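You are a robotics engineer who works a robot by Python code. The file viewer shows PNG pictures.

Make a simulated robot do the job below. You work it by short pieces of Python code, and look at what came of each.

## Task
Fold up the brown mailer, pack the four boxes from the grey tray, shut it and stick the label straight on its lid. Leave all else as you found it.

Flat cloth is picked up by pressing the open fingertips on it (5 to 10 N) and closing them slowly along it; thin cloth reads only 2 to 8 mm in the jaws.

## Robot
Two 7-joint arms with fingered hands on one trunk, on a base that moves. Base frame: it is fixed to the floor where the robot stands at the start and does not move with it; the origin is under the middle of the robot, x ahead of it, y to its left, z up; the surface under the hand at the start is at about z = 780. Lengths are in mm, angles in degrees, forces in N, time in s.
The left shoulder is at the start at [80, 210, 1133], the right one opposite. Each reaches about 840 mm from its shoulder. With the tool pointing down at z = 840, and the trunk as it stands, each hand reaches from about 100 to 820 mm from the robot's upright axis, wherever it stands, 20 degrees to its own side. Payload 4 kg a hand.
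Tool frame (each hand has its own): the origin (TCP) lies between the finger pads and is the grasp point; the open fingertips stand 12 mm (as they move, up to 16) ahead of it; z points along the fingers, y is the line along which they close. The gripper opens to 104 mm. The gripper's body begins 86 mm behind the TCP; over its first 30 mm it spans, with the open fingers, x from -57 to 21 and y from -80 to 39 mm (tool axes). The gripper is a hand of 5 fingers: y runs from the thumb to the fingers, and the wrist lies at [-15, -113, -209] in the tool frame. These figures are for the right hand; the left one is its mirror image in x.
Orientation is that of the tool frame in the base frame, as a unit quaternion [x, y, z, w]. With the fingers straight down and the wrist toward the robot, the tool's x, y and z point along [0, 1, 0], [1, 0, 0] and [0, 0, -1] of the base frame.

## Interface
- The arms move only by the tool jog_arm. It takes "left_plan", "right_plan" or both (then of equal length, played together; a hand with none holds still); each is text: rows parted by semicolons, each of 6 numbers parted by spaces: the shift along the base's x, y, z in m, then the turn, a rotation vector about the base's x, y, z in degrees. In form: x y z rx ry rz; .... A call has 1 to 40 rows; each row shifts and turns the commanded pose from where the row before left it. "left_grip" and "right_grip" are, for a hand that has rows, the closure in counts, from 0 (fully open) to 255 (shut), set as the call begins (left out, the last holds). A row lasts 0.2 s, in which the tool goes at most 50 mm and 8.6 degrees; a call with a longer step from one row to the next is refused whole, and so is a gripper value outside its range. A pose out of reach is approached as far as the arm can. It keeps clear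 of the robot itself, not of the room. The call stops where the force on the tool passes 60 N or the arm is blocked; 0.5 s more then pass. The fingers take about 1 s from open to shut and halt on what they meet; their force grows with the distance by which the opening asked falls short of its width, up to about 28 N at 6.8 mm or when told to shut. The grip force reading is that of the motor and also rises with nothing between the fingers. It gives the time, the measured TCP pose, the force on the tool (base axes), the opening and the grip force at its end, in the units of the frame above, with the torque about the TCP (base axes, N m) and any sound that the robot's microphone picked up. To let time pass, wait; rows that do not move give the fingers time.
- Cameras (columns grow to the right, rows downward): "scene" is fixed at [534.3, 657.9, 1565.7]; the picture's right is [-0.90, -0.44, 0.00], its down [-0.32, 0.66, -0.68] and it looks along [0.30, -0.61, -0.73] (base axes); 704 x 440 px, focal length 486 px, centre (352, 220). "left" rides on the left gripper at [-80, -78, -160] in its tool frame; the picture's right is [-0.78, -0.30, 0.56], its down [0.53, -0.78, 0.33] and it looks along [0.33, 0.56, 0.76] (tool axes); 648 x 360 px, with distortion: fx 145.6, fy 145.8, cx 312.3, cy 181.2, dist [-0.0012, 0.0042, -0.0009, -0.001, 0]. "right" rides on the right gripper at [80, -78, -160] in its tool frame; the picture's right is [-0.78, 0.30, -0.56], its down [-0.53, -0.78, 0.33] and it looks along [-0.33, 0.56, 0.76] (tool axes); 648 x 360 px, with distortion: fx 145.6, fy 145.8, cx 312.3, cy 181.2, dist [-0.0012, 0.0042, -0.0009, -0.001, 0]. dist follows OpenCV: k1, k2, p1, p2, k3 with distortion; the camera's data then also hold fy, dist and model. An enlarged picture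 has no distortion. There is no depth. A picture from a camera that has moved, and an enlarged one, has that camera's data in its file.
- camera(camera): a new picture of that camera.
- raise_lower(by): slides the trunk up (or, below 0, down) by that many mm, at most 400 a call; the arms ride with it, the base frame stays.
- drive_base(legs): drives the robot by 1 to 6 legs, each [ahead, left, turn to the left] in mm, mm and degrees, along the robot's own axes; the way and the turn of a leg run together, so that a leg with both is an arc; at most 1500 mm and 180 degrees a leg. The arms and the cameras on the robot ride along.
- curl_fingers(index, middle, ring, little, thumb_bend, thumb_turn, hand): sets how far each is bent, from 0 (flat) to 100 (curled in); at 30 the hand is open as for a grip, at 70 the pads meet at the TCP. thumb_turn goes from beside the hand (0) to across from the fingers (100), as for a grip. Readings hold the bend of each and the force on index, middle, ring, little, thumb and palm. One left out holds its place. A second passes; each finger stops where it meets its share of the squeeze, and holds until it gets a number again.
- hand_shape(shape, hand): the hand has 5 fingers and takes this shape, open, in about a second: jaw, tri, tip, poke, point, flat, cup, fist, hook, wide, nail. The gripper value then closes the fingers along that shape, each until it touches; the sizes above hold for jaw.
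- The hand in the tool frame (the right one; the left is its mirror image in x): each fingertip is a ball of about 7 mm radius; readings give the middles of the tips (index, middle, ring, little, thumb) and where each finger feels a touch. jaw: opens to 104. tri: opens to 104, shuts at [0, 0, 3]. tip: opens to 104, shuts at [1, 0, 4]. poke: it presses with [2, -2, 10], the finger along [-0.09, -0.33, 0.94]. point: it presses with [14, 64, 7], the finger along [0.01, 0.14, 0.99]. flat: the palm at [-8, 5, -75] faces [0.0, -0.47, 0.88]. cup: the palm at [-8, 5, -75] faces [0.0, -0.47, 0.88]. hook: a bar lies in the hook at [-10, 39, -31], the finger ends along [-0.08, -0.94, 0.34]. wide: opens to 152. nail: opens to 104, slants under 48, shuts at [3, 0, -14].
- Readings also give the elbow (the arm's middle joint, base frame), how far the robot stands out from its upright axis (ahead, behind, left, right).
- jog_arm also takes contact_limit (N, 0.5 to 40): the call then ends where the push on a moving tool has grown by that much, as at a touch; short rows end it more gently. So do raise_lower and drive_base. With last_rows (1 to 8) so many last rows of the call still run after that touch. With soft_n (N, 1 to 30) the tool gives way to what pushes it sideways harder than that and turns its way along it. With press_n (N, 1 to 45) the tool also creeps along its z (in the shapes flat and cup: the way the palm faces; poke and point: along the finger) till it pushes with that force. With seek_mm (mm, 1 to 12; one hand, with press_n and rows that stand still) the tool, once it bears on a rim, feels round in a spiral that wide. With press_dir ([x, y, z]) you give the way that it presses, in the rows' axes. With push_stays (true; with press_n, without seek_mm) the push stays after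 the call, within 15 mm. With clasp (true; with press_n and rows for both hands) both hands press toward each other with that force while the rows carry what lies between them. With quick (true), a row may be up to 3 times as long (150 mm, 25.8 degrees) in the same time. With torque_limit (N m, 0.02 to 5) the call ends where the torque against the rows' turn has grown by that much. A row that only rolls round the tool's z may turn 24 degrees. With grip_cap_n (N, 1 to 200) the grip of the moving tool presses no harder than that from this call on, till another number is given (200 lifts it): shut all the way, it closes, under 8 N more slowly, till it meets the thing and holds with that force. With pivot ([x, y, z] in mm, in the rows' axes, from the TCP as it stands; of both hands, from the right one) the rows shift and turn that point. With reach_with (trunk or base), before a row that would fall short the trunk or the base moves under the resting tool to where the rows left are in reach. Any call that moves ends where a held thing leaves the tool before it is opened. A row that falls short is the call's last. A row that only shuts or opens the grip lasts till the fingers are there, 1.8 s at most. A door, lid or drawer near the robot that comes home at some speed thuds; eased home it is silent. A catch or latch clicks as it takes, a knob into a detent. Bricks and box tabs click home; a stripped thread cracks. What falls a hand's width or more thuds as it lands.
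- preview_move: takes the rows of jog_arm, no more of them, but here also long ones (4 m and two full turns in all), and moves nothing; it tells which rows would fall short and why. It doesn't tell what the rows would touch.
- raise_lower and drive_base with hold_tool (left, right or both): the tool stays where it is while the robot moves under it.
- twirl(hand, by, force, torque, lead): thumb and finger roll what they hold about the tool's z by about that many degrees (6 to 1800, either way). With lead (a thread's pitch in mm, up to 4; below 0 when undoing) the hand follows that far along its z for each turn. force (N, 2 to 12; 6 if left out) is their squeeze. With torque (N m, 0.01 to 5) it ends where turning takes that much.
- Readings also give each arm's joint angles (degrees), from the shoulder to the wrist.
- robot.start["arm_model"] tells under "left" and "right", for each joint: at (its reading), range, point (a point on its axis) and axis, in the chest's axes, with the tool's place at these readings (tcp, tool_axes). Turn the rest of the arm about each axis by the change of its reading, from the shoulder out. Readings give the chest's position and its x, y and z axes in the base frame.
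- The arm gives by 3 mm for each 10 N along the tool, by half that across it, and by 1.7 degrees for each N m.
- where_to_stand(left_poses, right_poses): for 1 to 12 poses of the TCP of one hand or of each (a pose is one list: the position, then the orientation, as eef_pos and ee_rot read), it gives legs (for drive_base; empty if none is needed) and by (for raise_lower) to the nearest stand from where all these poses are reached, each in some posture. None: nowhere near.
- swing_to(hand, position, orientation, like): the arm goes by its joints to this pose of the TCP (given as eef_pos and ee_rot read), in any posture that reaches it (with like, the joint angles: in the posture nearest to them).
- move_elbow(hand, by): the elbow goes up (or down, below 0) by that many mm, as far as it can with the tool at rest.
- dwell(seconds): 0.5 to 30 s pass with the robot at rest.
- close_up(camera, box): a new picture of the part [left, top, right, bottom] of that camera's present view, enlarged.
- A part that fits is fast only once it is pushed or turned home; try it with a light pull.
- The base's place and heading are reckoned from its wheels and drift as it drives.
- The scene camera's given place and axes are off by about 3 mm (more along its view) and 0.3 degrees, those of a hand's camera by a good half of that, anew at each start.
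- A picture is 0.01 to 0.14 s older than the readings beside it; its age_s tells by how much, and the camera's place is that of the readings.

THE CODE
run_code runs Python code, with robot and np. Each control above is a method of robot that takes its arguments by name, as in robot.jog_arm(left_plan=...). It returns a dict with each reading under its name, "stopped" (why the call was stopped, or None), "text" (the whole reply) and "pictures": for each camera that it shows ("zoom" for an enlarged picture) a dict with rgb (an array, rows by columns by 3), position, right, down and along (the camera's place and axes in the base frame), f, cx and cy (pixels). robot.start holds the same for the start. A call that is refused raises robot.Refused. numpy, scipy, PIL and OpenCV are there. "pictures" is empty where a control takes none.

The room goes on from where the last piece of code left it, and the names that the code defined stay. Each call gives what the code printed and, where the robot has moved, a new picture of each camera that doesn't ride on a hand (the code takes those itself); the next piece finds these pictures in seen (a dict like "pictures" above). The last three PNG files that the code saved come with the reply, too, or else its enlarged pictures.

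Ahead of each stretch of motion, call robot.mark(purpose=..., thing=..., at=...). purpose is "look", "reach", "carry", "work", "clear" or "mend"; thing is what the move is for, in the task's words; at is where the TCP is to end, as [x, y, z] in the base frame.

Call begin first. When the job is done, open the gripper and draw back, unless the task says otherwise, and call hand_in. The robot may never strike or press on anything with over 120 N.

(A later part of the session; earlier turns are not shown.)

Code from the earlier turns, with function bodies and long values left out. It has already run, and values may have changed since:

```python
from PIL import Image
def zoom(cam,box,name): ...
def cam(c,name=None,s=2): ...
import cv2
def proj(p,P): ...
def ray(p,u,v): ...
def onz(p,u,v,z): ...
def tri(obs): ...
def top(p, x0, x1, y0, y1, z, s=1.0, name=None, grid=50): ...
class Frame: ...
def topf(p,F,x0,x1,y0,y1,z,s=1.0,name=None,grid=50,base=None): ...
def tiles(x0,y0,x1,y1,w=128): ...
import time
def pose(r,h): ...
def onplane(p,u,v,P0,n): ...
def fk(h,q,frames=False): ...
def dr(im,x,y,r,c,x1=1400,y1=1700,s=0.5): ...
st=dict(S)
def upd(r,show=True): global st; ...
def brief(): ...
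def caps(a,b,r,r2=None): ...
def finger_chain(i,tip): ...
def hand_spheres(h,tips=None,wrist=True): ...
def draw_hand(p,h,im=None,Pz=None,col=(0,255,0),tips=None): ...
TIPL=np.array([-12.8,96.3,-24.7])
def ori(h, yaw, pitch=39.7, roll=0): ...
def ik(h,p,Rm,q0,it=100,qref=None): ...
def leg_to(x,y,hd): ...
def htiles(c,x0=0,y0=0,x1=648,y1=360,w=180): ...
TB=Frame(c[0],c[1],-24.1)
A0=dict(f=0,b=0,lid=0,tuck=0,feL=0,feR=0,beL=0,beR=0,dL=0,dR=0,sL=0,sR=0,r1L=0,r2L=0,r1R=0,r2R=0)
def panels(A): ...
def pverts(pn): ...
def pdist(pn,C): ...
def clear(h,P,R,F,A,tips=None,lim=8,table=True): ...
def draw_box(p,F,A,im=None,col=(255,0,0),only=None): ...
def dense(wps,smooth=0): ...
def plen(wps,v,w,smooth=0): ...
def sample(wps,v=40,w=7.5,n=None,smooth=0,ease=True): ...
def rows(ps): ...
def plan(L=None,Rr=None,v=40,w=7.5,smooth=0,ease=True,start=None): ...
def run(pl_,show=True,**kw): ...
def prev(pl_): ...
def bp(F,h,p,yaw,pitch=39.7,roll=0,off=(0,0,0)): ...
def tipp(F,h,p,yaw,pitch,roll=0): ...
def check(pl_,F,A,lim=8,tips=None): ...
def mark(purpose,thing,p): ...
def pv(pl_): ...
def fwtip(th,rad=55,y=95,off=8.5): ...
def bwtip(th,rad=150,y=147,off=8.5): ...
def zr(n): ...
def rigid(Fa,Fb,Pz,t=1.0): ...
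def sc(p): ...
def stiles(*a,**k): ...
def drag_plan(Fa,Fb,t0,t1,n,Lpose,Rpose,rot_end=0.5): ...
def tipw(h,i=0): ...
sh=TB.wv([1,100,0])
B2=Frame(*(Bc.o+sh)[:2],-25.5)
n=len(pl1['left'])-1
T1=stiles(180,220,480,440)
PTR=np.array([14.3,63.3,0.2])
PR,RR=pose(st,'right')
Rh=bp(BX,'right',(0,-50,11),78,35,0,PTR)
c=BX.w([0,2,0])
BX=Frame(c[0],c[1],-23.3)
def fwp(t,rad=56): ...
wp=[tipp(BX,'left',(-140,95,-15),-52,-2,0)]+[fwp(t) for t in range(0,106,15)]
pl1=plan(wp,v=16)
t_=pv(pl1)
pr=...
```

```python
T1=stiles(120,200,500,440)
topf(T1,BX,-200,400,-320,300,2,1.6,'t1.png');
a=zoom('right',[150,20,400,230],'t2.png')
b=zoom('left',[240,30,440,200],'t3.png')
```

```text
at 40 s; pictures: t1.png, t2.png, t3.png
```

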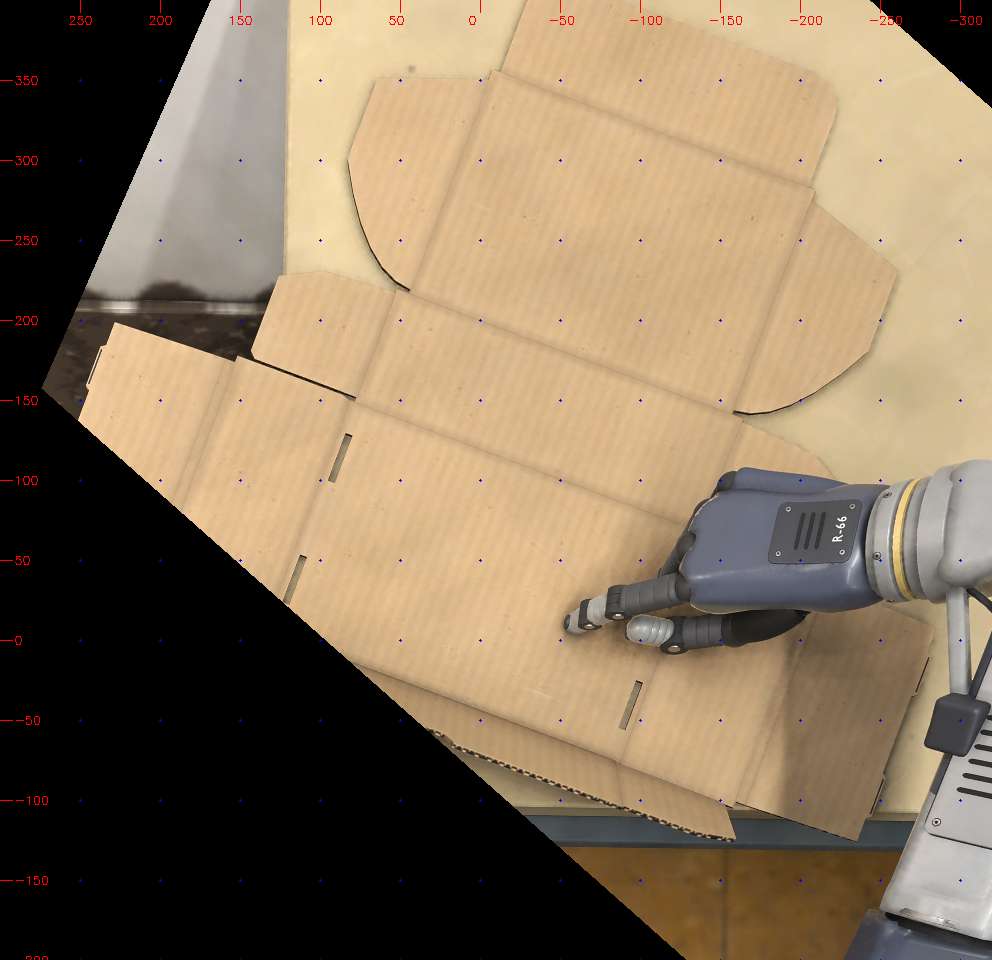

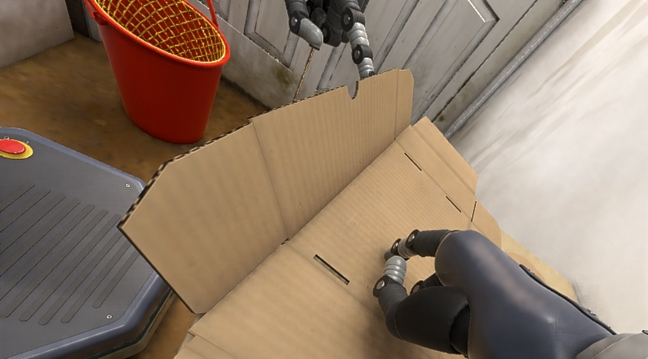

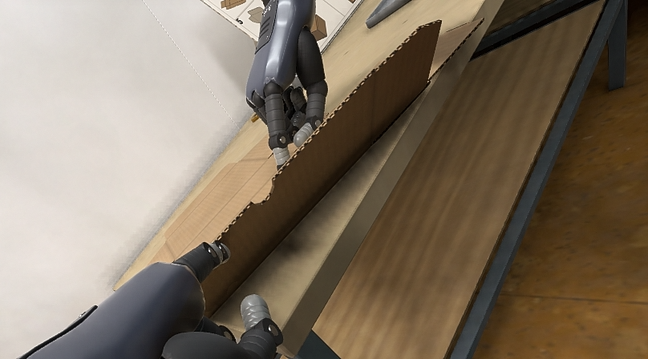

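```python
c=BX.w([36.4,-3.1,0]); BXo=BX; BX=Frame(c[0],c[1],-43.7); print(TB.l(BX.o))
mark('work','brown mailer',pose(st,'right')[0]); r=upd(robot.jog_arm(right_plan=zr(3),press_n=20,press_dir=[0,0,-1]))
print(BX.l(tipw('right')).round(1),BX.l(tipw('left')).round(1),st['right_fingertips'][0])
for t in(110,120,130): print(t,clear('right',*pose(st,'right'),BX,{**A0,'f':t},lim=10))
def fwp(t,rad=60,y=10): return tipp(BX,'left',fwtip(t,rad,y,7),-26+max(0,t-50)/6,max(t,0)/4+3,0)
wp=[fwp(50,64,35)]+[fwp(t) for t in (55,65,80,95,110)]
pl1=plan(wp,v=14); t_=pv(pl1); print(len(pl1['left']),t_)
for t in(55,80,110,125): print(t,clear('left',*fwp(t),BX,{**A0,'f':t},lim=10))
pr=cam('right');Image.fromarray(cv2.resize(draw_box(pr,BX,{**A0,'f':50}),None,fx=2,fy=2)).save('right.png')
```

```text
[ 138.64140929 -127.05378175    0.        ]
t 40.8 stopped: None
  left [669.8, 568.4, 784.8] F [0.0, 0.4, -1.1] T [-0.03, 0.0, 0.02] w 51.0 ff [0.0, 0.0, 0.1, 0.1, 0.1, 0.0] q [12.2, -24.2, -5.9, 125.5, 40.3, -64.5, -53.5]
  right [680.9, 266.5, 780.2] F [1.6, -5.3, 18.0] T [1.14, -0.44, -0.26] w 0.0 ff [18.1, 0.0, 0.0, 0.1, 0.0, 0.0] q [19.5, 28.4, -6.5, 80.6, 48.5, -103.5, -77.3]
  !! right_touch: [[16.1, 65.0, 5.3], -, -, -, -]
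[-11.7 -60.7   7.8] [-130.9   49.1   59.6] [14.5, 63.2, -0.3]
110 {'base:i3': -1.2, 'table:i3': 0.8}
120 {'base:i3': -1.2, 'table:i3': 0.8}
130 {'base:i3': -1.2, 'f:i1': 10.0, 'table:i3': 0.8}
10 every row is in reach
55 {'f:i3': -2.2, 'f:i2': 3.2}
80 {'f:i3': -2.1, 'f:i2': 8.0}
110 {'f:i3': -1.8}
125 {'f:i3': -1.6}
at 41 s; pictures: scene, right.png
```

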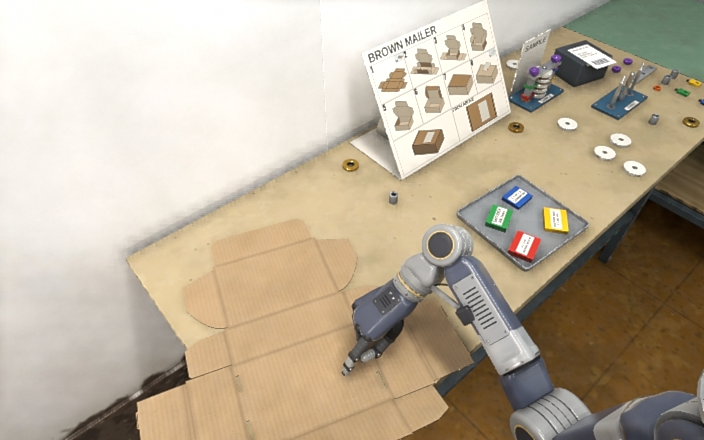

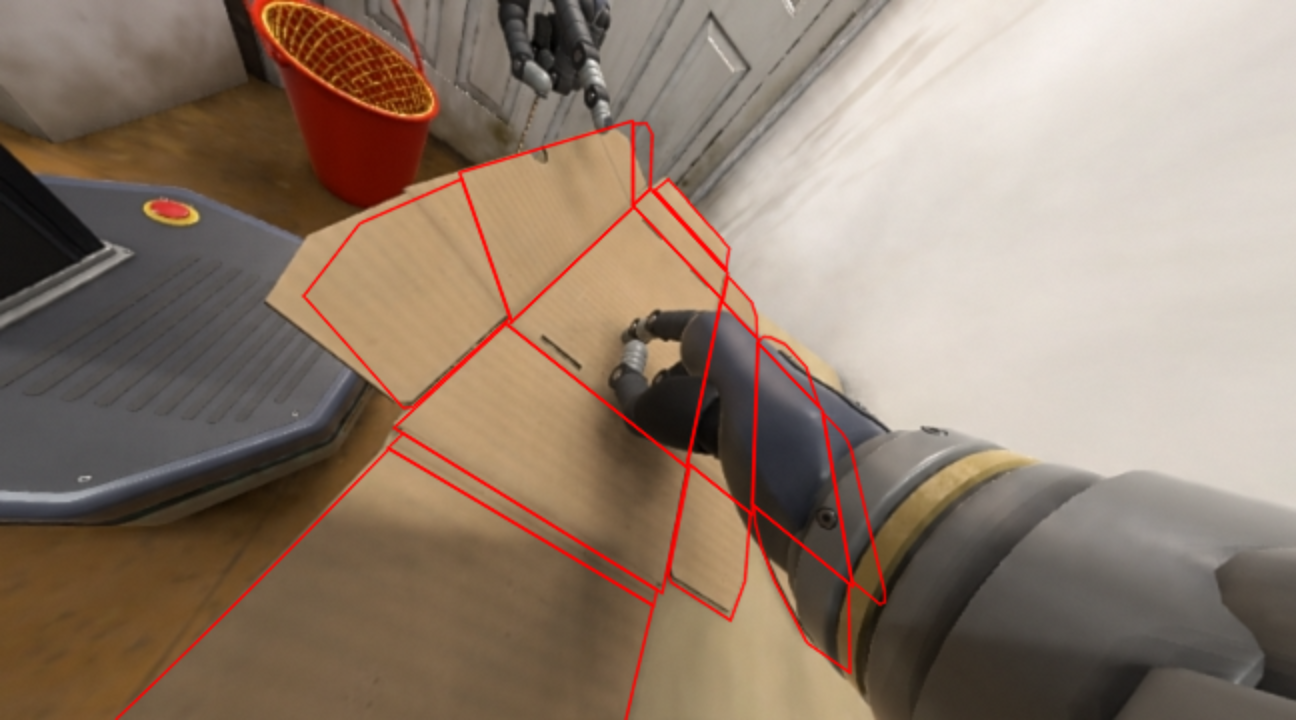

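```python
from scipy.optimize import least_squares
def ppt(A,k,a,b,nn=0): o,u,v,n,_=panels(A)[k]; return o+a*u+b*v+nn*n
def fit(obs,F,A,free,pose_free=True,verbose=True):
    def unpack(x):
        A2=dict(A); A2.update({k:x[3+i] for i,k in enumerate(free)})
        c=F.w([x[0],x[1],0]) if pose_free else F.o
        return Frame(c[0],c[1],F.deg+(x[2] if pose_free else 0),F.o[2]),A2
    def res(x):
        F2,A2=unpack(x); out=[]
        for p,u,v,k,a,b in obs:
            W=F2.w(ppt(A2,k,a,b)); out+=list((proj(p,W)-[u,v])*((W-p['position'])@p['along'])/p['f'])
        return np.r_[out,x[:3]*0.01]
    s=least_squares(res,np.r_[0,0,0,[A[k] for k in free]].astype(float))
    F2,A2=unpack(s.x)
    if verbose: print('shift',s.x[:3].round(1),{k:round(A2[k],1) for k in free},'res mm',s.fun[:-3].round(1))
    return F2,A2
a=zoom('right',[120,20,370,230],'t1.png')
b=sc(zoom('scene',[330,345,480,440],'t2.png'))
im=a['rgb'].copy()
for t,col in((20,(255,0,0)),(30,(0,160,0)),(40,(0,0,255))): im=draw_box(a,BX,{**A0,'f':t},im,col,only=['f','feR','feL'])
Image.fromarray(cv2.resize(im,None,fx=2,fy=2)).save('t1.png')
im=b['rgb'].copy()
for t,col in((20,(255,0,0)),(30,(0,160,0)),(40,(0,0,255))): im=draw_box(b,BX,{**A0,'f':t},im,col,only=['f','feR','feL','base'])
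Image.fromarray(im).save('t2.png')
```

```text
at 41 s; pictures: t1.png, t2.png
```

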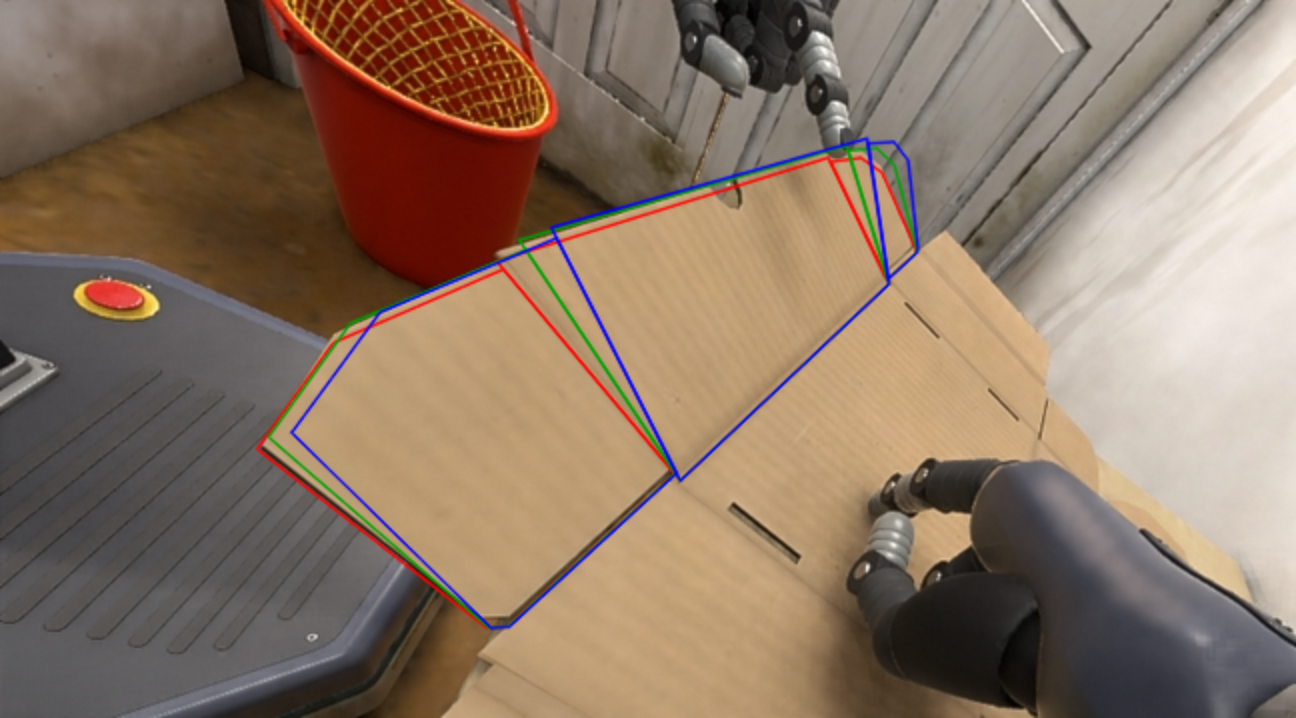

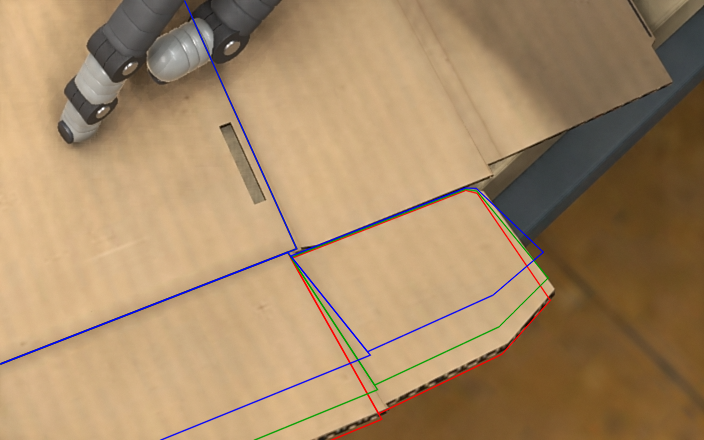

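```python
def fwp(t,rad=58,y=-22): return tipp(BX,'left',fwtip(t,rad,y,6.5),-28+max(0,t-50)/6,max(t,0)/4+2,0)
wp=[tipp(BX,'left',(-162,20,54),-28,14),tipp(BX,'left',(-168,0,16),-28,7),fwp(17,60)]+[fwp(t) for t in (30,45,60,75,90,105,115,123)]
pl1=plan(wp,v=16); t_=pv(pl1); print(len(pl1['left']),t_)
check({'left':pl1['left'][:9]},BX,{**A0,'f':22},lim=5)
for t in(30,55,80,110,123): print(t,clear('left',*fwp(t),BX,{**A0,'f':t},lim=10))
```

```text
17 every row is in reach
left 8 {'f:i3': 4.8}
30 {'f:i3': -2.6, 'f:i2': -1.9, 'table:l1': 0.5, 'table:r2': 7.0, 'table:l2': 1.0, 'table:r1': 6.5}
55 {'f:i3': -2.7, 'f:i2': 2.8}
80 {'f:i3': -2.6, 'f:i2': 7.5}
110 {'f:i3': -2.3}
123 {'f:i3': -2.2}
at 41 s; pictures: scene
```

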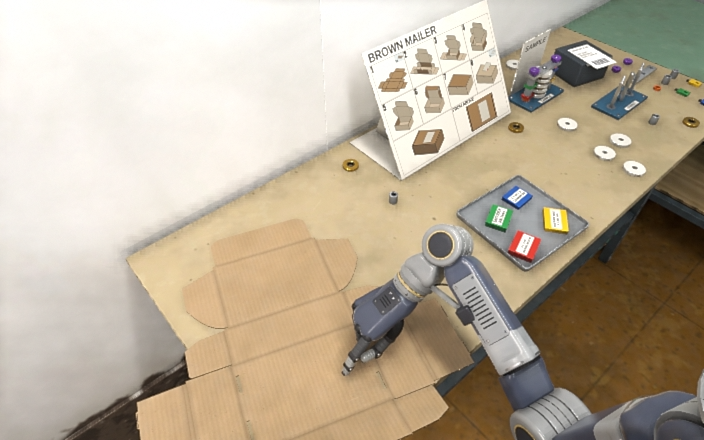

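```python
def fwp(t,rad=59,y=-28): return tipp(BX,'left',fwtip(t,rad,y,6.5),-12-max(0,t-50)/10,max(t,0)/4+5,0)
wp=[tipp(BX,'left',(-162,15,54),-22,14),tipp(BX,'left',(-168,-20,16),-12,8),fwp(17,61)]+[fwp(t) for t in (30,45,60,75,90,105,115,123)]
pl1=plan(wp,v=16); t_=pv(pl1); print(len(pl1['left']),t_)
mn=min([v for P,R in pl1['left'] for k,v in clear('left',P,R,BX,{**A0,'f':22},lim=30).items() if k.startswith('table')]); print('table clearance',mn)
if 'every row' in t_ and mn>5:
    mark('work','brown mailer: front wall',wp[-1][0]); r=run(pl1)
    print(BX.l(tipw('left')).round(1),st['left_fingertips'][0])
    pr=cam('right');Image.fromarray(cv2.resize(draw_box(pr,BX,{**A0,'f':120}),None,fx=2,fy=2)).save('right.png')
```

```text
19 every row is in reach
table clearance 9.6
left err [2.1 3.  1.1] [-0.1 -0.4 -0. ]
t 45.8 stopped: None
  left [671.6, 468.8, 803.8] F [-3.2, 3.1, -0.3] T [-0.01, -0.07, -0.15] w 49.0 ff [4.7, 0.0, 0.0, 0.1, 0.0, 0.0] q [31.6, 9.2, -63.3, 116.5, 11.4, -79.2, -2.9]
  right [681.0, 267.0, 780.2] F [2.1, -6.2, 16.2] T [1.04, -0.38, -0.24] w 96.0 ff [16.5, 0.1, 0.1, 0.0, 0.1, 0.0] q [19.5, 28.4, -6.6, 80.6, 48.4, -103.5, -77.3]
  !! left_touch: [[-9.1, 103.7, -22.2], -, -, -, -]
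  !! right_touch: [[15.8, 65.0, 5.0], -, -, -, -]
[-51.6 -24.7  54.2] [-13.2, 95.5, -23.5]
at 46 s; pictures: scene, right.png
```

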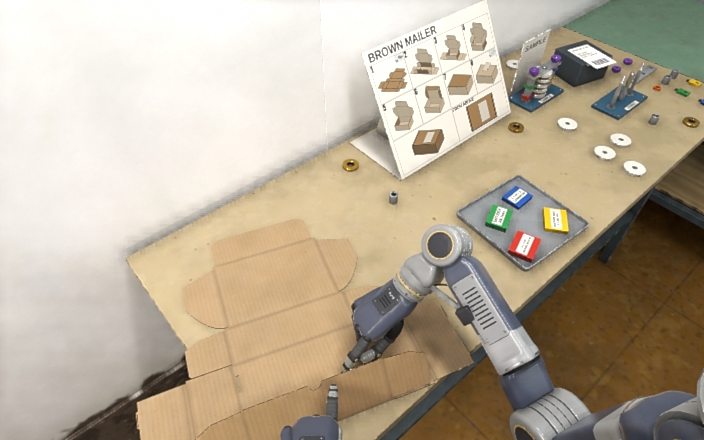

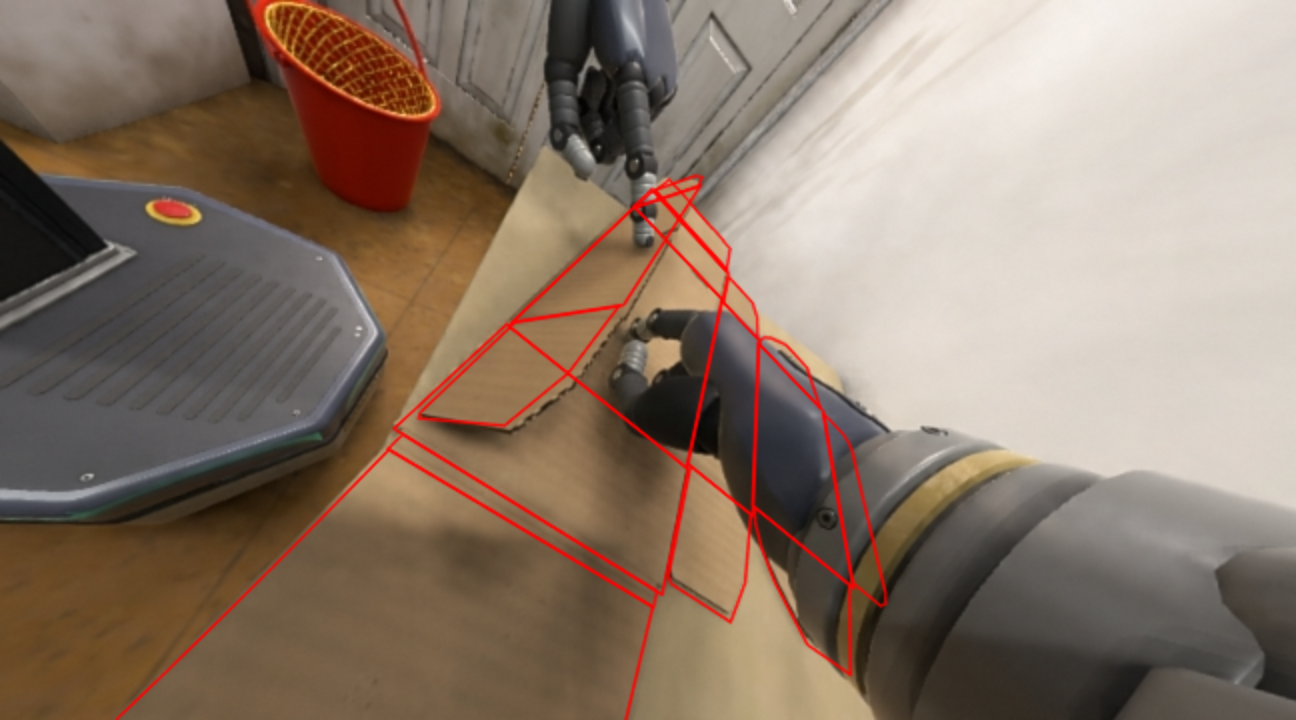

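```python
wp=[fwp(100),tipp(BX,'left',(-100,-10,66),-20,35)]
pl1=plan(wp,v=20); print(pv(pl1))
mark('clear','brown mailer: front wall',wp[-1][0]); r=run(pl1)
a=zoom('right',[170,60,400,240],'t1.png')
b=sc(zoom('scene',[330,320,480,440],'t2.png'))
def multi(p,F,A,key,vals,only,name,s=1):
    im=p['rgb'].copy()
    for t,col in zip(vals,((255,0,0),(0,160,0),(0,0,255))): im=draw_box(p,F,{**A,key:t},im,col,only=only)
    Image.fromarray(cv2.resize(im,None,fx=s,fy=s,interpolation=cv2.INTER_CUBIC)).save(name)
multi(a,BX,A0,'f',(80,90,100),['f','feR','feL'],'t1.png',2);multi(b,BX,A0,'f',(80,90,100),['f','feR','feL','base'],'t2.png',2)
```

```text
every row is in reach
left err [-1.5 -2.4 -0.9] [ 0.3  0.1 -0. ]
t 47.3 stopped: None
  left [645.6, 510.9, 812.6] F [-0.7, 1.0, 0.3] T [0.06, 0.0, -0.07] w 52.1 ff [1.5, 0.1, 0.1, 0.1, 0.1, 0.1] q [36.6, -8.3, -57.1, 126.4, 7.7, -83.0, -20.6]
  right [680.8, 266.8, 780.1] F [0.9, -6.5, 16.1] T [1.02, -0.42, -0.23] w 0.0 ff [16.6, 0.1, 0.0, 0.0, 0.1, 0.0] q [19.5, 28.4, -6.6, 80.6, 48.4, -103.6, -77.3]
  !! left_touch: [[0.5, 104.9, -26.7], -, -, -, -]
  !! right_touch: [[15.9, 65.5, 4.7], -, -, -, -]
at 48 s; pictures: scene, t1.png, t2.png
```

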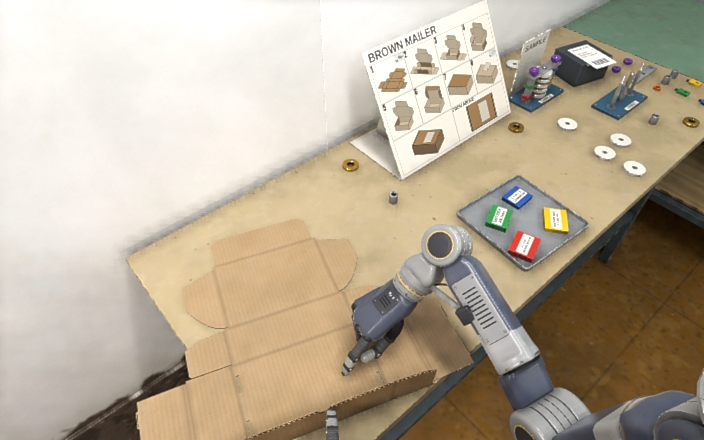

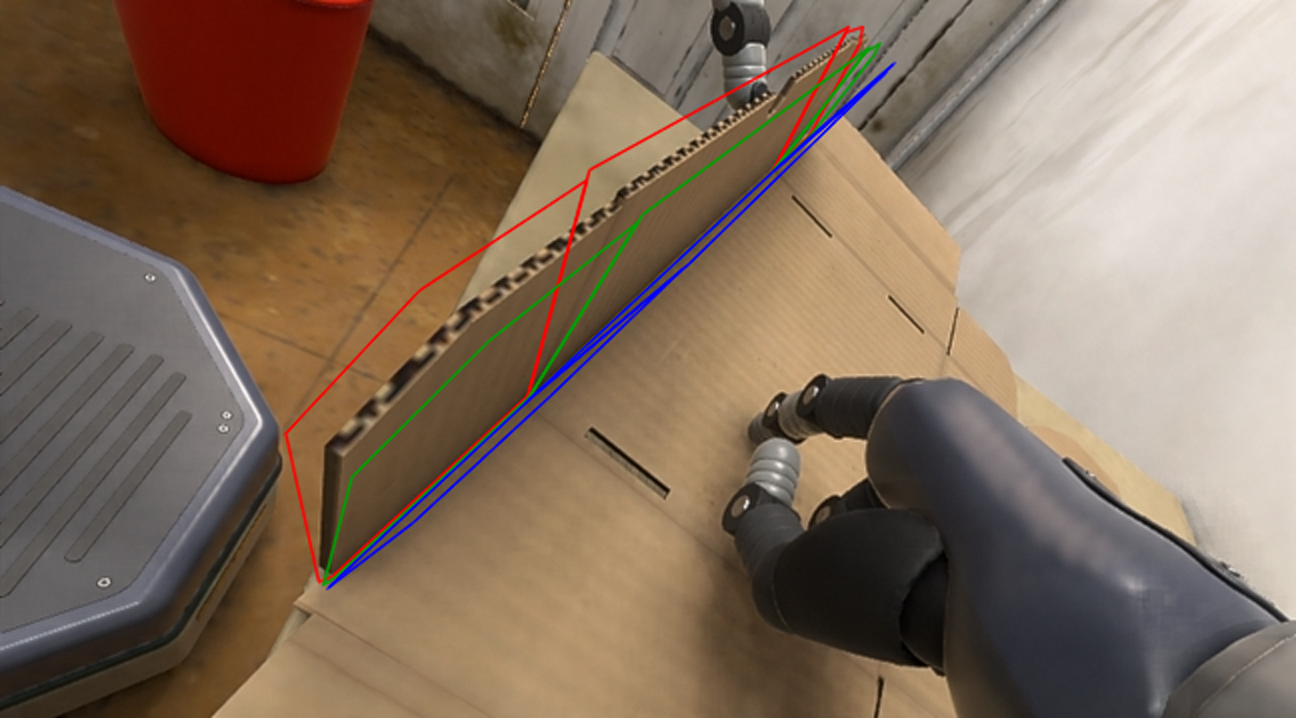

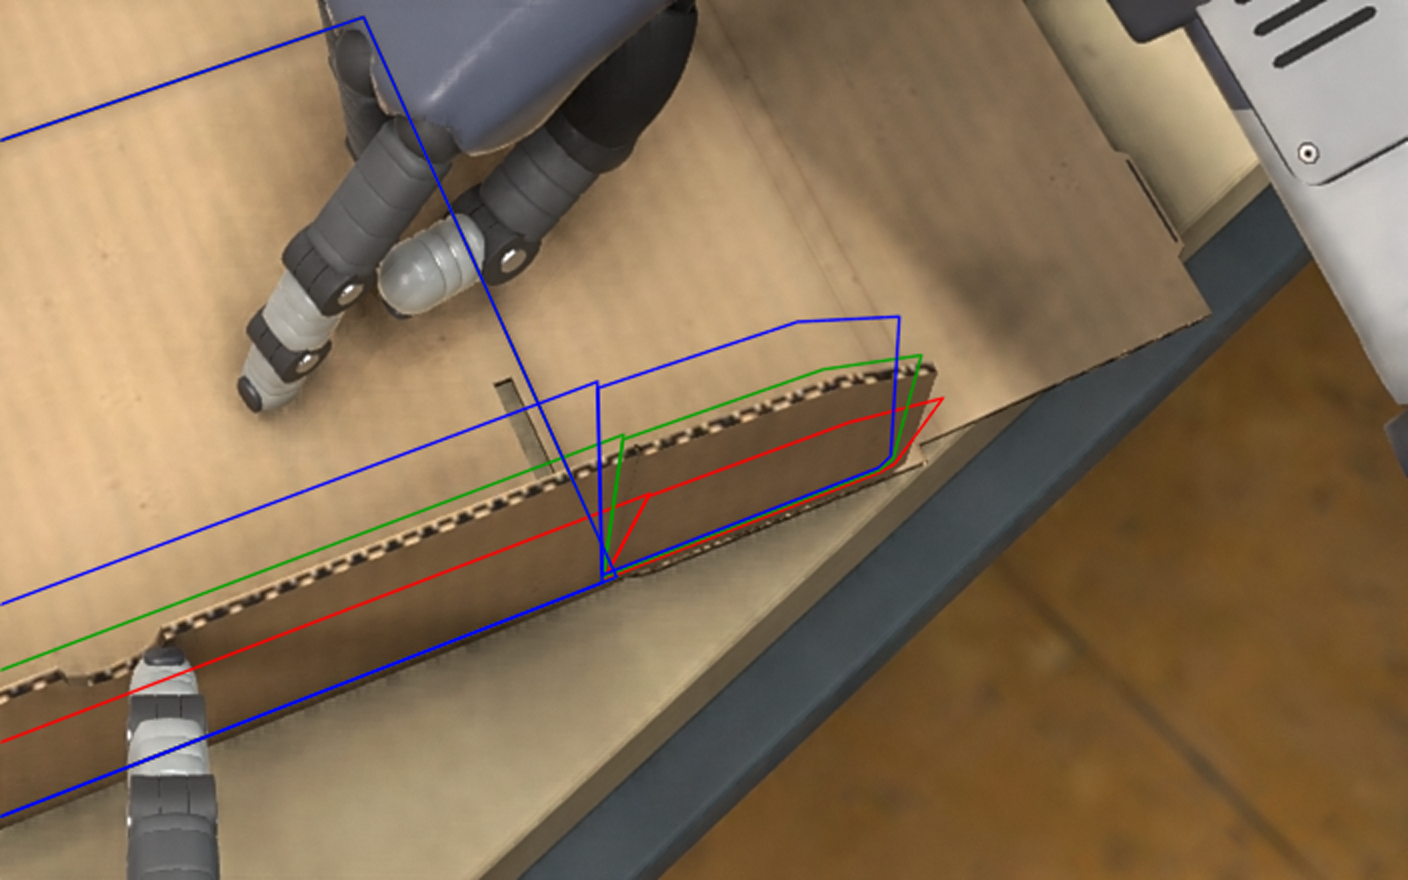

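```python
print(BX.l(tipw('left')).round(1),st['left_fingertips'],st['left_bend'])
P,R=pose(st,'left'); print(BX.l(P+R.apply([0.5,104.9,-26.7])).round(1), BX.l(P+R.apply(TIPL)).round(1))
r=upd(robot.dwell(seconds=0.5)); print(st['left_fingertips'][0],BX.l(tipw('left')).round(1),r['left_mean force'])
c=zoom('left',[240,90,360,190],'t1.png')
```

```text
[-95.7  -5.   67.5] [[-4.1, 97.2, -27.6], [9.6, -8.1, -57.8], [25.0, -10.1, -62.1], [36.6, -10.0, -67.1], [-17.7, 31.4, -27.3]] [0.0, 100.0, 100.0, 100.0, 100.0, 87.0]
[-86.8  -3.4  67.2] [-99.3 -13.   64.5]
t 48.1 stopped: None
  left [645.6, 510.5, 812.8] F [-1.2, 1.0, -0.2] T [0.01, -0.01, -0.07] w 45.1 ff [1.2, 0.0, 0.1, 0.0, 0.0, 0.0] q [36.6, -8.3, -57.1, 126.4, 7.7, -82.9, -20.4]
  right [681.0, 267.0, 780.2] F [2.2, -4.8, 16.0] T [1.04, -0.43, -0.24] w 0.0 ff [16.2, 0.1, 0.0, 0.1, 0.0, 0.0] q [19.5, 28.4, -6.6, 80.6, 48.5, -103.6, -77.3]
  !! left_touch: [[-15.8, 99.5, -17.1], -, -, -, -]
  !! right_touch: [[16.4, 65.2, 5.3], -, -, -, -]
[-19.3, 90.0, -18.4] [-106.7  -17.3   58.2] [-0.24, 0.68, -0.01]
at 48 s; pictures: scene, t1.png
```

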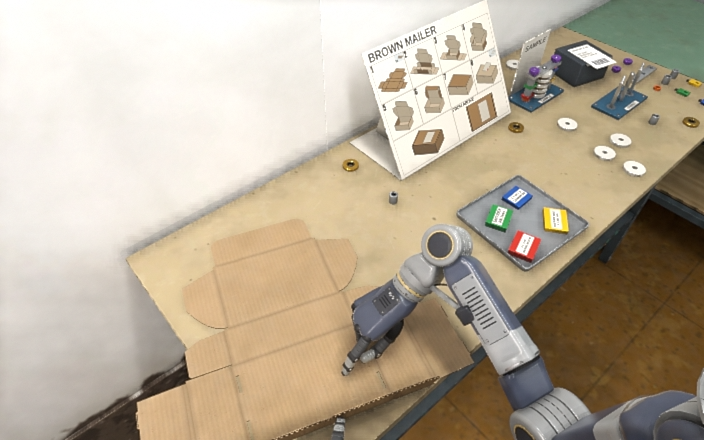

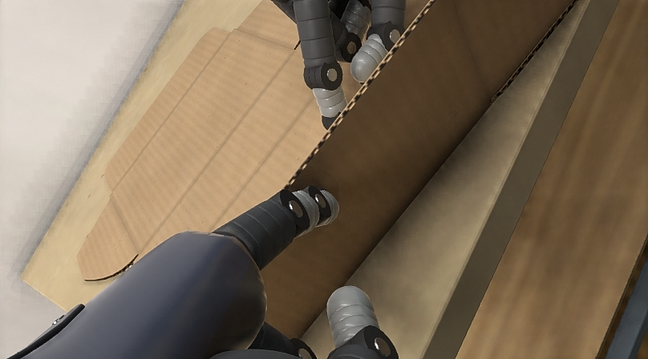

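```python
a=zoom('right',[170,60,400,240],'t1.png')
b=sc(zoom('scene',[300,330,480,440],'t2.png'))
multi(a,BX,A0,'f',(60,70,80),['f','feR','feL'],'t1.png',2);multi(b,BX,A0,'f',(60,70,80),['f','feR','feL','base'],'t2.png',2)
r=robot.camera(camera='left'); print(r.keys()); print(r['text'][:900])
```

```text
dict_keys(['stopped', 'text', 'taken', 'pictures'])
taken
at 50 s; pictures: t1.png, t2.png
```

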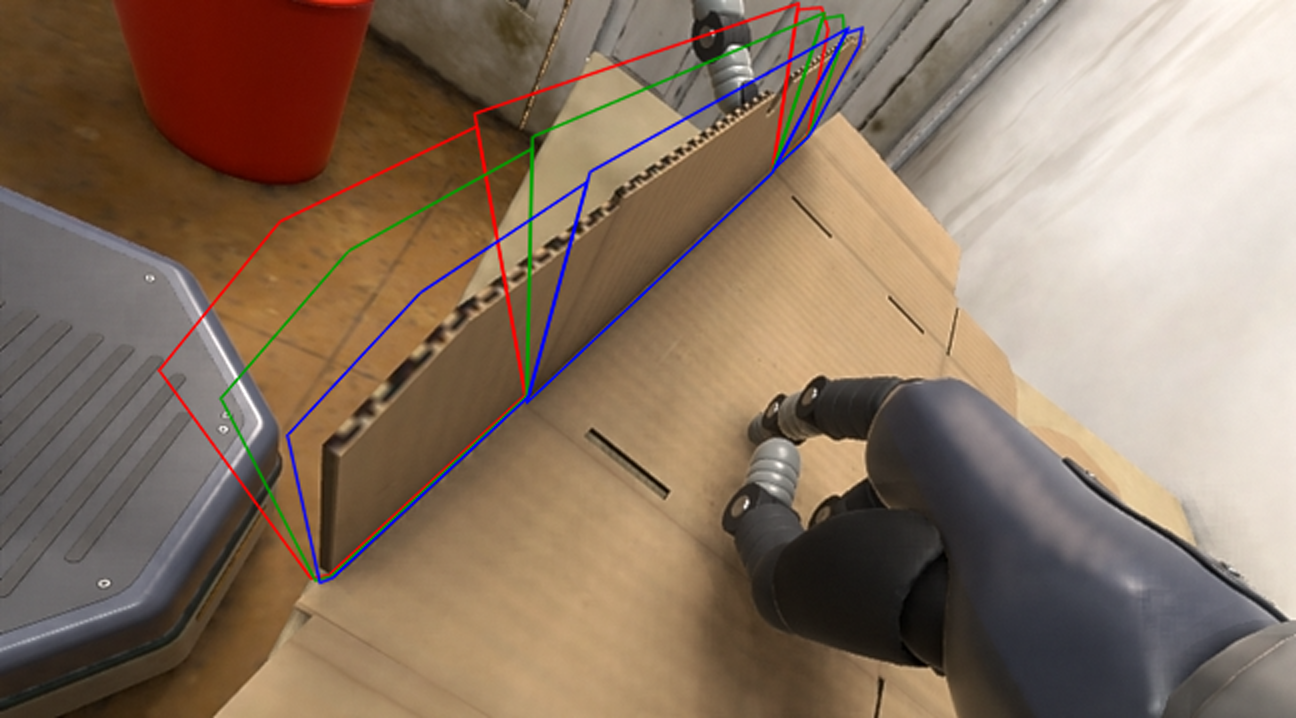

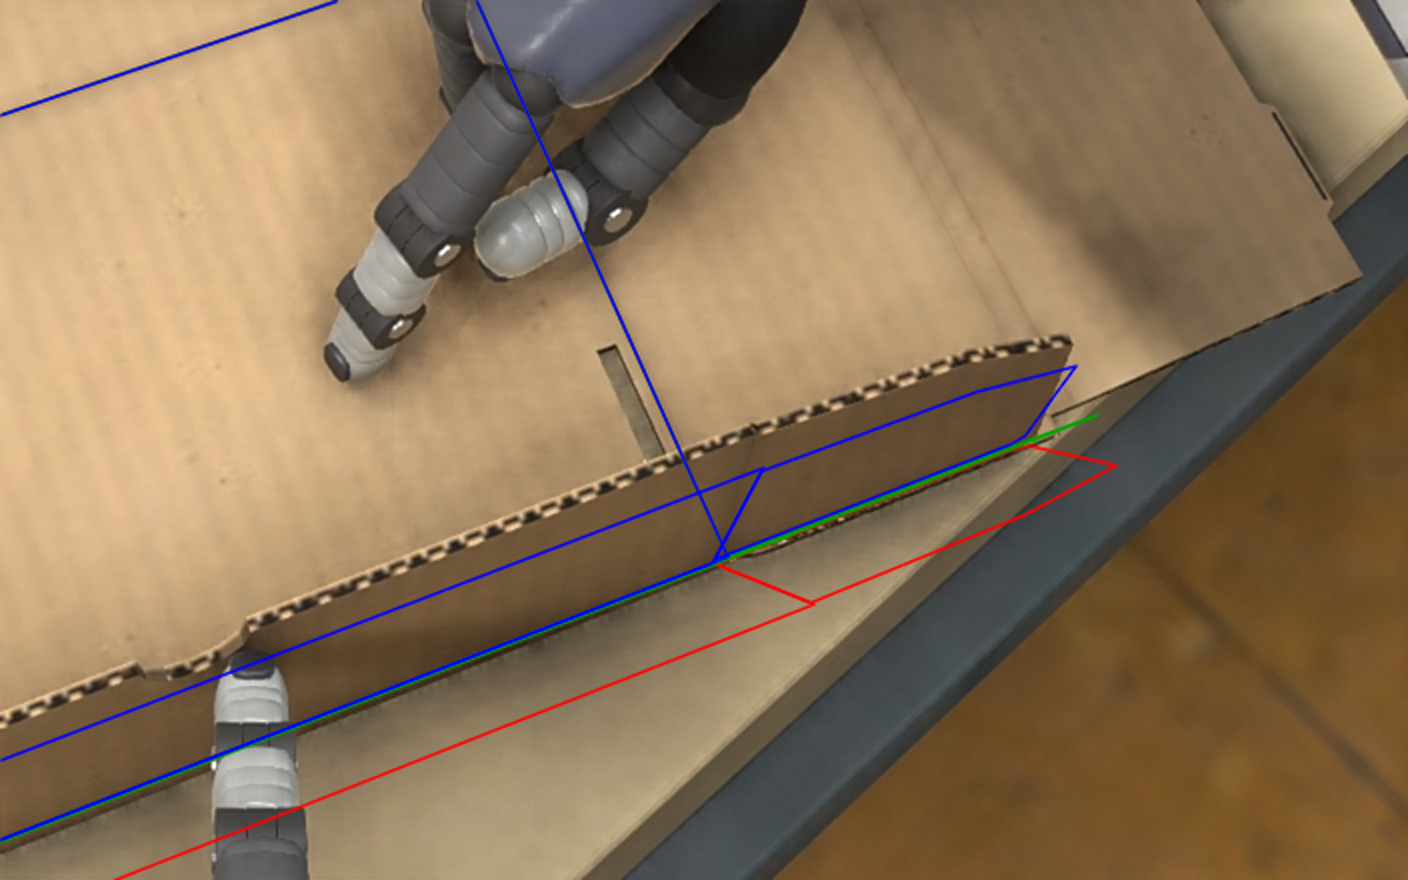

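```python
wp=[tipp(BX,'left',(-128,5,75),-20,40),tipp(BX,'left',(-120,70,105),-15,52)]
pl1=plan(wp,v=25); print(pv(pl1))
mark('clear','brown mailer: front wall',wp[-1][0]); r=run(pl1)
print(st['left_fingertips'][0])
ims=[]
for i in range(4):
    a=robot.close_up(camera='right',box=[170,60,400,240])['pictures']['zoom']
    im=a['rgb'].copy()
    for t,col in zip((70,80,90),((255,0,0),(0,160,0),(0,0,255))): im=draw_box(a,BX,{**A0,'f':t},im,col,only=['f','feR','feL'])
    ims.append(im); time.sleep(0.15)
Image.fromarray(np.vstack([np.hstack(ims[:2]),np.hstack(ims[2:])])).save('t1.png')
```

```text
every row is in reach
left err [-0.1  1.  -0.6] [-0.1  0.3 -0.1]
t 52.1 stopped: None
  left [677.3, 587.6, 880.8] F [-0.2, 0.3, 0.4] T [-0.02, -0.02, -0.03] w 50.7 ff [0.0, 0.0, 0.0, 0.0, 0.0, 0.1] q [35.7, 31.8, -54.0, 127.0, 35.7, -115.0, 8.8]
  right [681.2, 267.4, 781.4] F [1.8, -3.8, 17.3] T [1.08, -0.39, -0.17] w 0.0 ff [17.6, 0.0, 0.0, 0.0, 0.1, 0.0] q [19.5, 28.4, -6.6, 80.7, 48.5, -103.7, -77.3]
  !! right_touch: [[15.1, 64.4, 5.8], -, -, -, -]
[-12.2, 95.0, -25.1]
at 52 s; pictures: scene, t1.png
```

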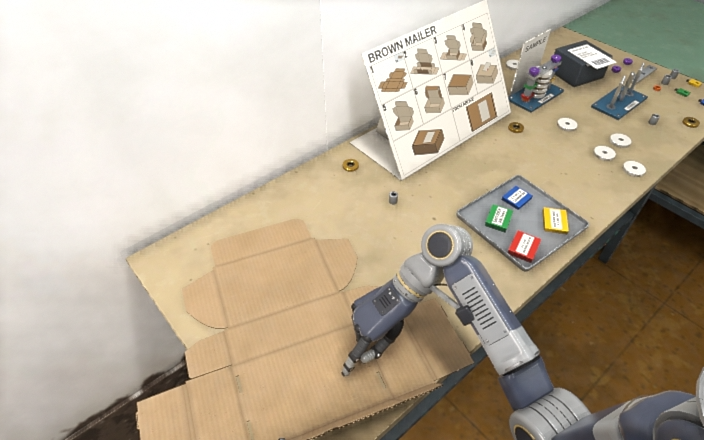

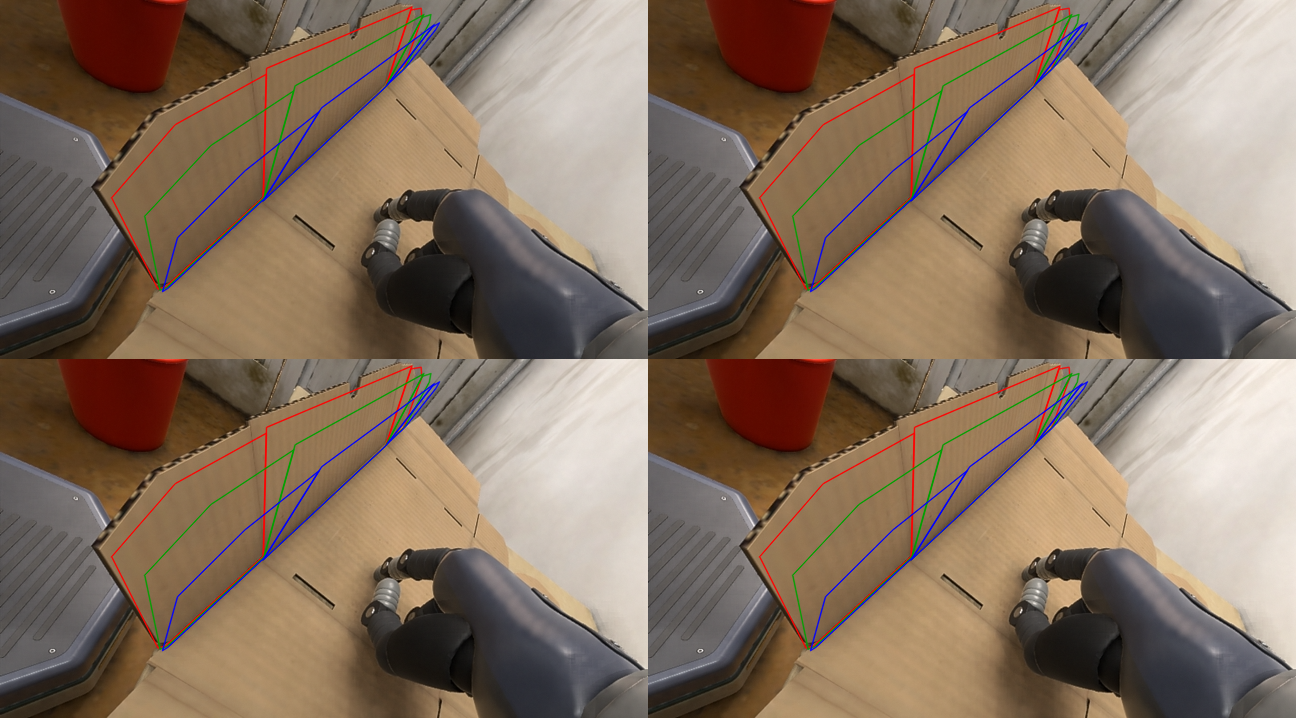

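```python
Rh=bp(BX,'right',(32,-45,7),88,36,0,PTR)
for t in(120,135,150,172): print(t,clear('right',*Rh,BX,{**A0,'f':t},lim=15))
def fwp(t,rad=58,y=-28): return tipp(BX,'left',fwtip(t,rad,y,6.5),-15,float(np.interp(t,[60,120,172],[25,33,45])),0)
PR,RR=pose(st,'right')
pl1=plan([tipp(BX,'left',(-135,10,80),-15,35),fwp(55)],[(PR+[0,0,22],RR),(Rh[0]+[0,0,22],Rh[1]),(Rh[0]+[0,0,14],Rh[1])],v=30,smooth=1)
check({'left':pl1['left']},BX,{**A0,'f':64},lim=4)
pl2=plan([fwp(t) for t in (70,85,100,115,130,145,160,170)],v=14,start={'left':pl1['left'][-1]})
print(pv(pl1),pv({'left':pl1['left']+pl2['left'][1:]}))
for t in(70,115,145,170): print(t,clear('left',*fwp(t),BX,{**A0,'f':t},lim=12))
def handgap(Lp,Rp,tl=None,tr=None):
    a,la=hand_spheres('left',tl);b,lb=hand_spheres('right',tr)
    A=Lp[0]+Lp[1].apply(a[:,:3]);Bb=Rp[0]+Rp[1].apply(b[:,:3])
    d=np.linalg.norm(A[:,None]-Bb[None],axis=-1)-a[:,3:]-b[None,:,3]; i,j=np.unravel_index(d.argmin(),d.shape)
    return round(d.min()),la[i],lb[j]
print(handgap(fwp(170),Rh))
```

```text
120 {'base:i3': -2.7, 'base:i2': 12.2, 'table:i3': -0.7, 'table:i2': 14.2}
135 {'base:i3': -2.7, 'base:i2': 12.2, 'table:i3': -0.7, 'table:i2': 14.2}
150 {'base:i3': -2.7, 'base:i2': 12.2, 'table:i3': -0.7, 'table:i2': 14.2}
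172 {'base:i3': -2.7, 'base:i2': 12.2, 'table:i3': -0.7, 'table:i2': 14.2}
every row is in reach every row is in reach
70 {'f:i3': -0.4, 'f:i2': 4.3}
115 {'f:i3': -0.4}
145 {'f:i3': -0.6}
170 {'base:i3': 9.0, 'f:i3': -0.8, 'table:i3': 11.0}
(44, np.str_('i3'), np.str_('i3'))
at 52 s; pictures: scene
```

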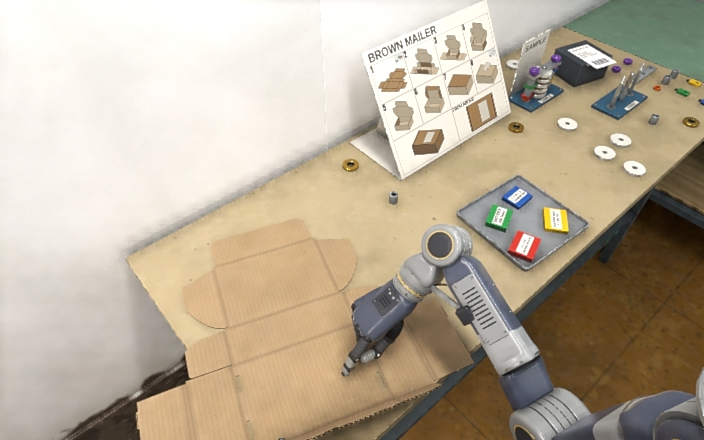

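```python
mark('reach','brown mailer',Rh[0]); r=run(pl1)
r=upd(robot.jog_arm(right_plan=zr(4),press_n=18,press_dir=[0,0,-1]))
print(BX.l(tipw('right')).round(1))
if st['right_contact_force'][2]>12:
    wp=[fwp(t) for t in (70,85,100,115,130,145,157,166)]
    pl2=plan(wp,v=14)
    mark('work','brown mailer: front wall',wp[-1][0]); r=run(pl2)
    print(BX.l(tipw('left')).round(1),st['left_fingertips'][0])
    pr=cam('right');Image.fromarray(cv2.resize(draw_box(pr,BX,{**A0,'f':165}),None,fx=2,fy=2)).save('right.png')
```

```text
left err [-0.2 -2.  -0.9] [0.1 0.  0.3]
right err [-1.2  1.4 -9.5] [-1.5  1.8  0.5]
t 55.0 stopped: None
  left [619.4, 499.9, 775.6] F [0.2, 0.4, -0.6] T [-0.02, -0.02, -0.01] w 50.5 ff [0.0, 0.0, 0.0, 0.0, 0.0, 0.0] q [67.9, 41.4, -134.5, 125.0, -10.6, -56.3, 52.7]
  right [712.1, 254.0, 787.6] F [0.7, 0.2, -0.2] T [0.02, 0.0, 0.02] w 96.0 ff [0.5, 0.0, 0.0, 0.0, 0.0, 0.0] q [16.6, 32.1, -7.4, 79.3, 42.1, -98.9, -67.0]
  !! right_touch: [[14.3, 62.7, 5.3], -, -, -, -]
t 56.4 stopped: None
  left [618.9, 500.1, 775.7] F [0.1, -0.3, 0.8] T [-0.02, 0.01, -0.02] w 50.5 ff [0.0, 0.0, 0.0, 0.0, 0.0, 0.0] q [67.8, 41.4, -134.2, 124.9, -10.3, -56.2, 52.6]
  right [711.7, 251.9, 781.9] F [-3.5, -3.5, 15.4] T [0.92, -0.55, 0.1] w 0.0 ff [16.1, 0.0, 0.1, 0.1, 0.0, 0.0] q [17.0, 31.5, -6.6, 78.0, 43.7, -97.6, -68.9]
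  !! right_touch: [[15.5, 66.6, 3.2], -, -, -, -]
[ 29.6 -46.2   6.7]
left err [-1.1  1.1  6.4] [-3.1 -1.3 -0.4]
t 58.5 stopped: None
  left [680.3, 447.8, 789.7] F [-6.6, 10.7, 10.1] T [-1.36, -0.67, -0.2] w 56.0 ff [15.4, 0.1, 0.1, 0.0, 0.0, 0.1] q [33.1, 44.3, -89.7, 108.4, 25.7, -72.8, 35.2]
  right [712.9, 253.4, 782.7] F [2.0, -3.0, 14.9] T [0.84, -0.57, -0.26] w 96.1 ff [14.6, 0.0, 0.1, 0.0, 0.0, 0.0] q [17.0, 31.4, -6.6, 78.2, 43.5, -97.0, -68.5]
  !! left_touch: [[-11.5, 107.7, -30.5], -, -, -, -]
  !! right_touch: [[12.3, 67.6, 4.0], -, -, -, -]
[-19.  -30.   40.7] [-13.0, 102.4, -32.0]
at 59 s; pictures: scene, right.png
```

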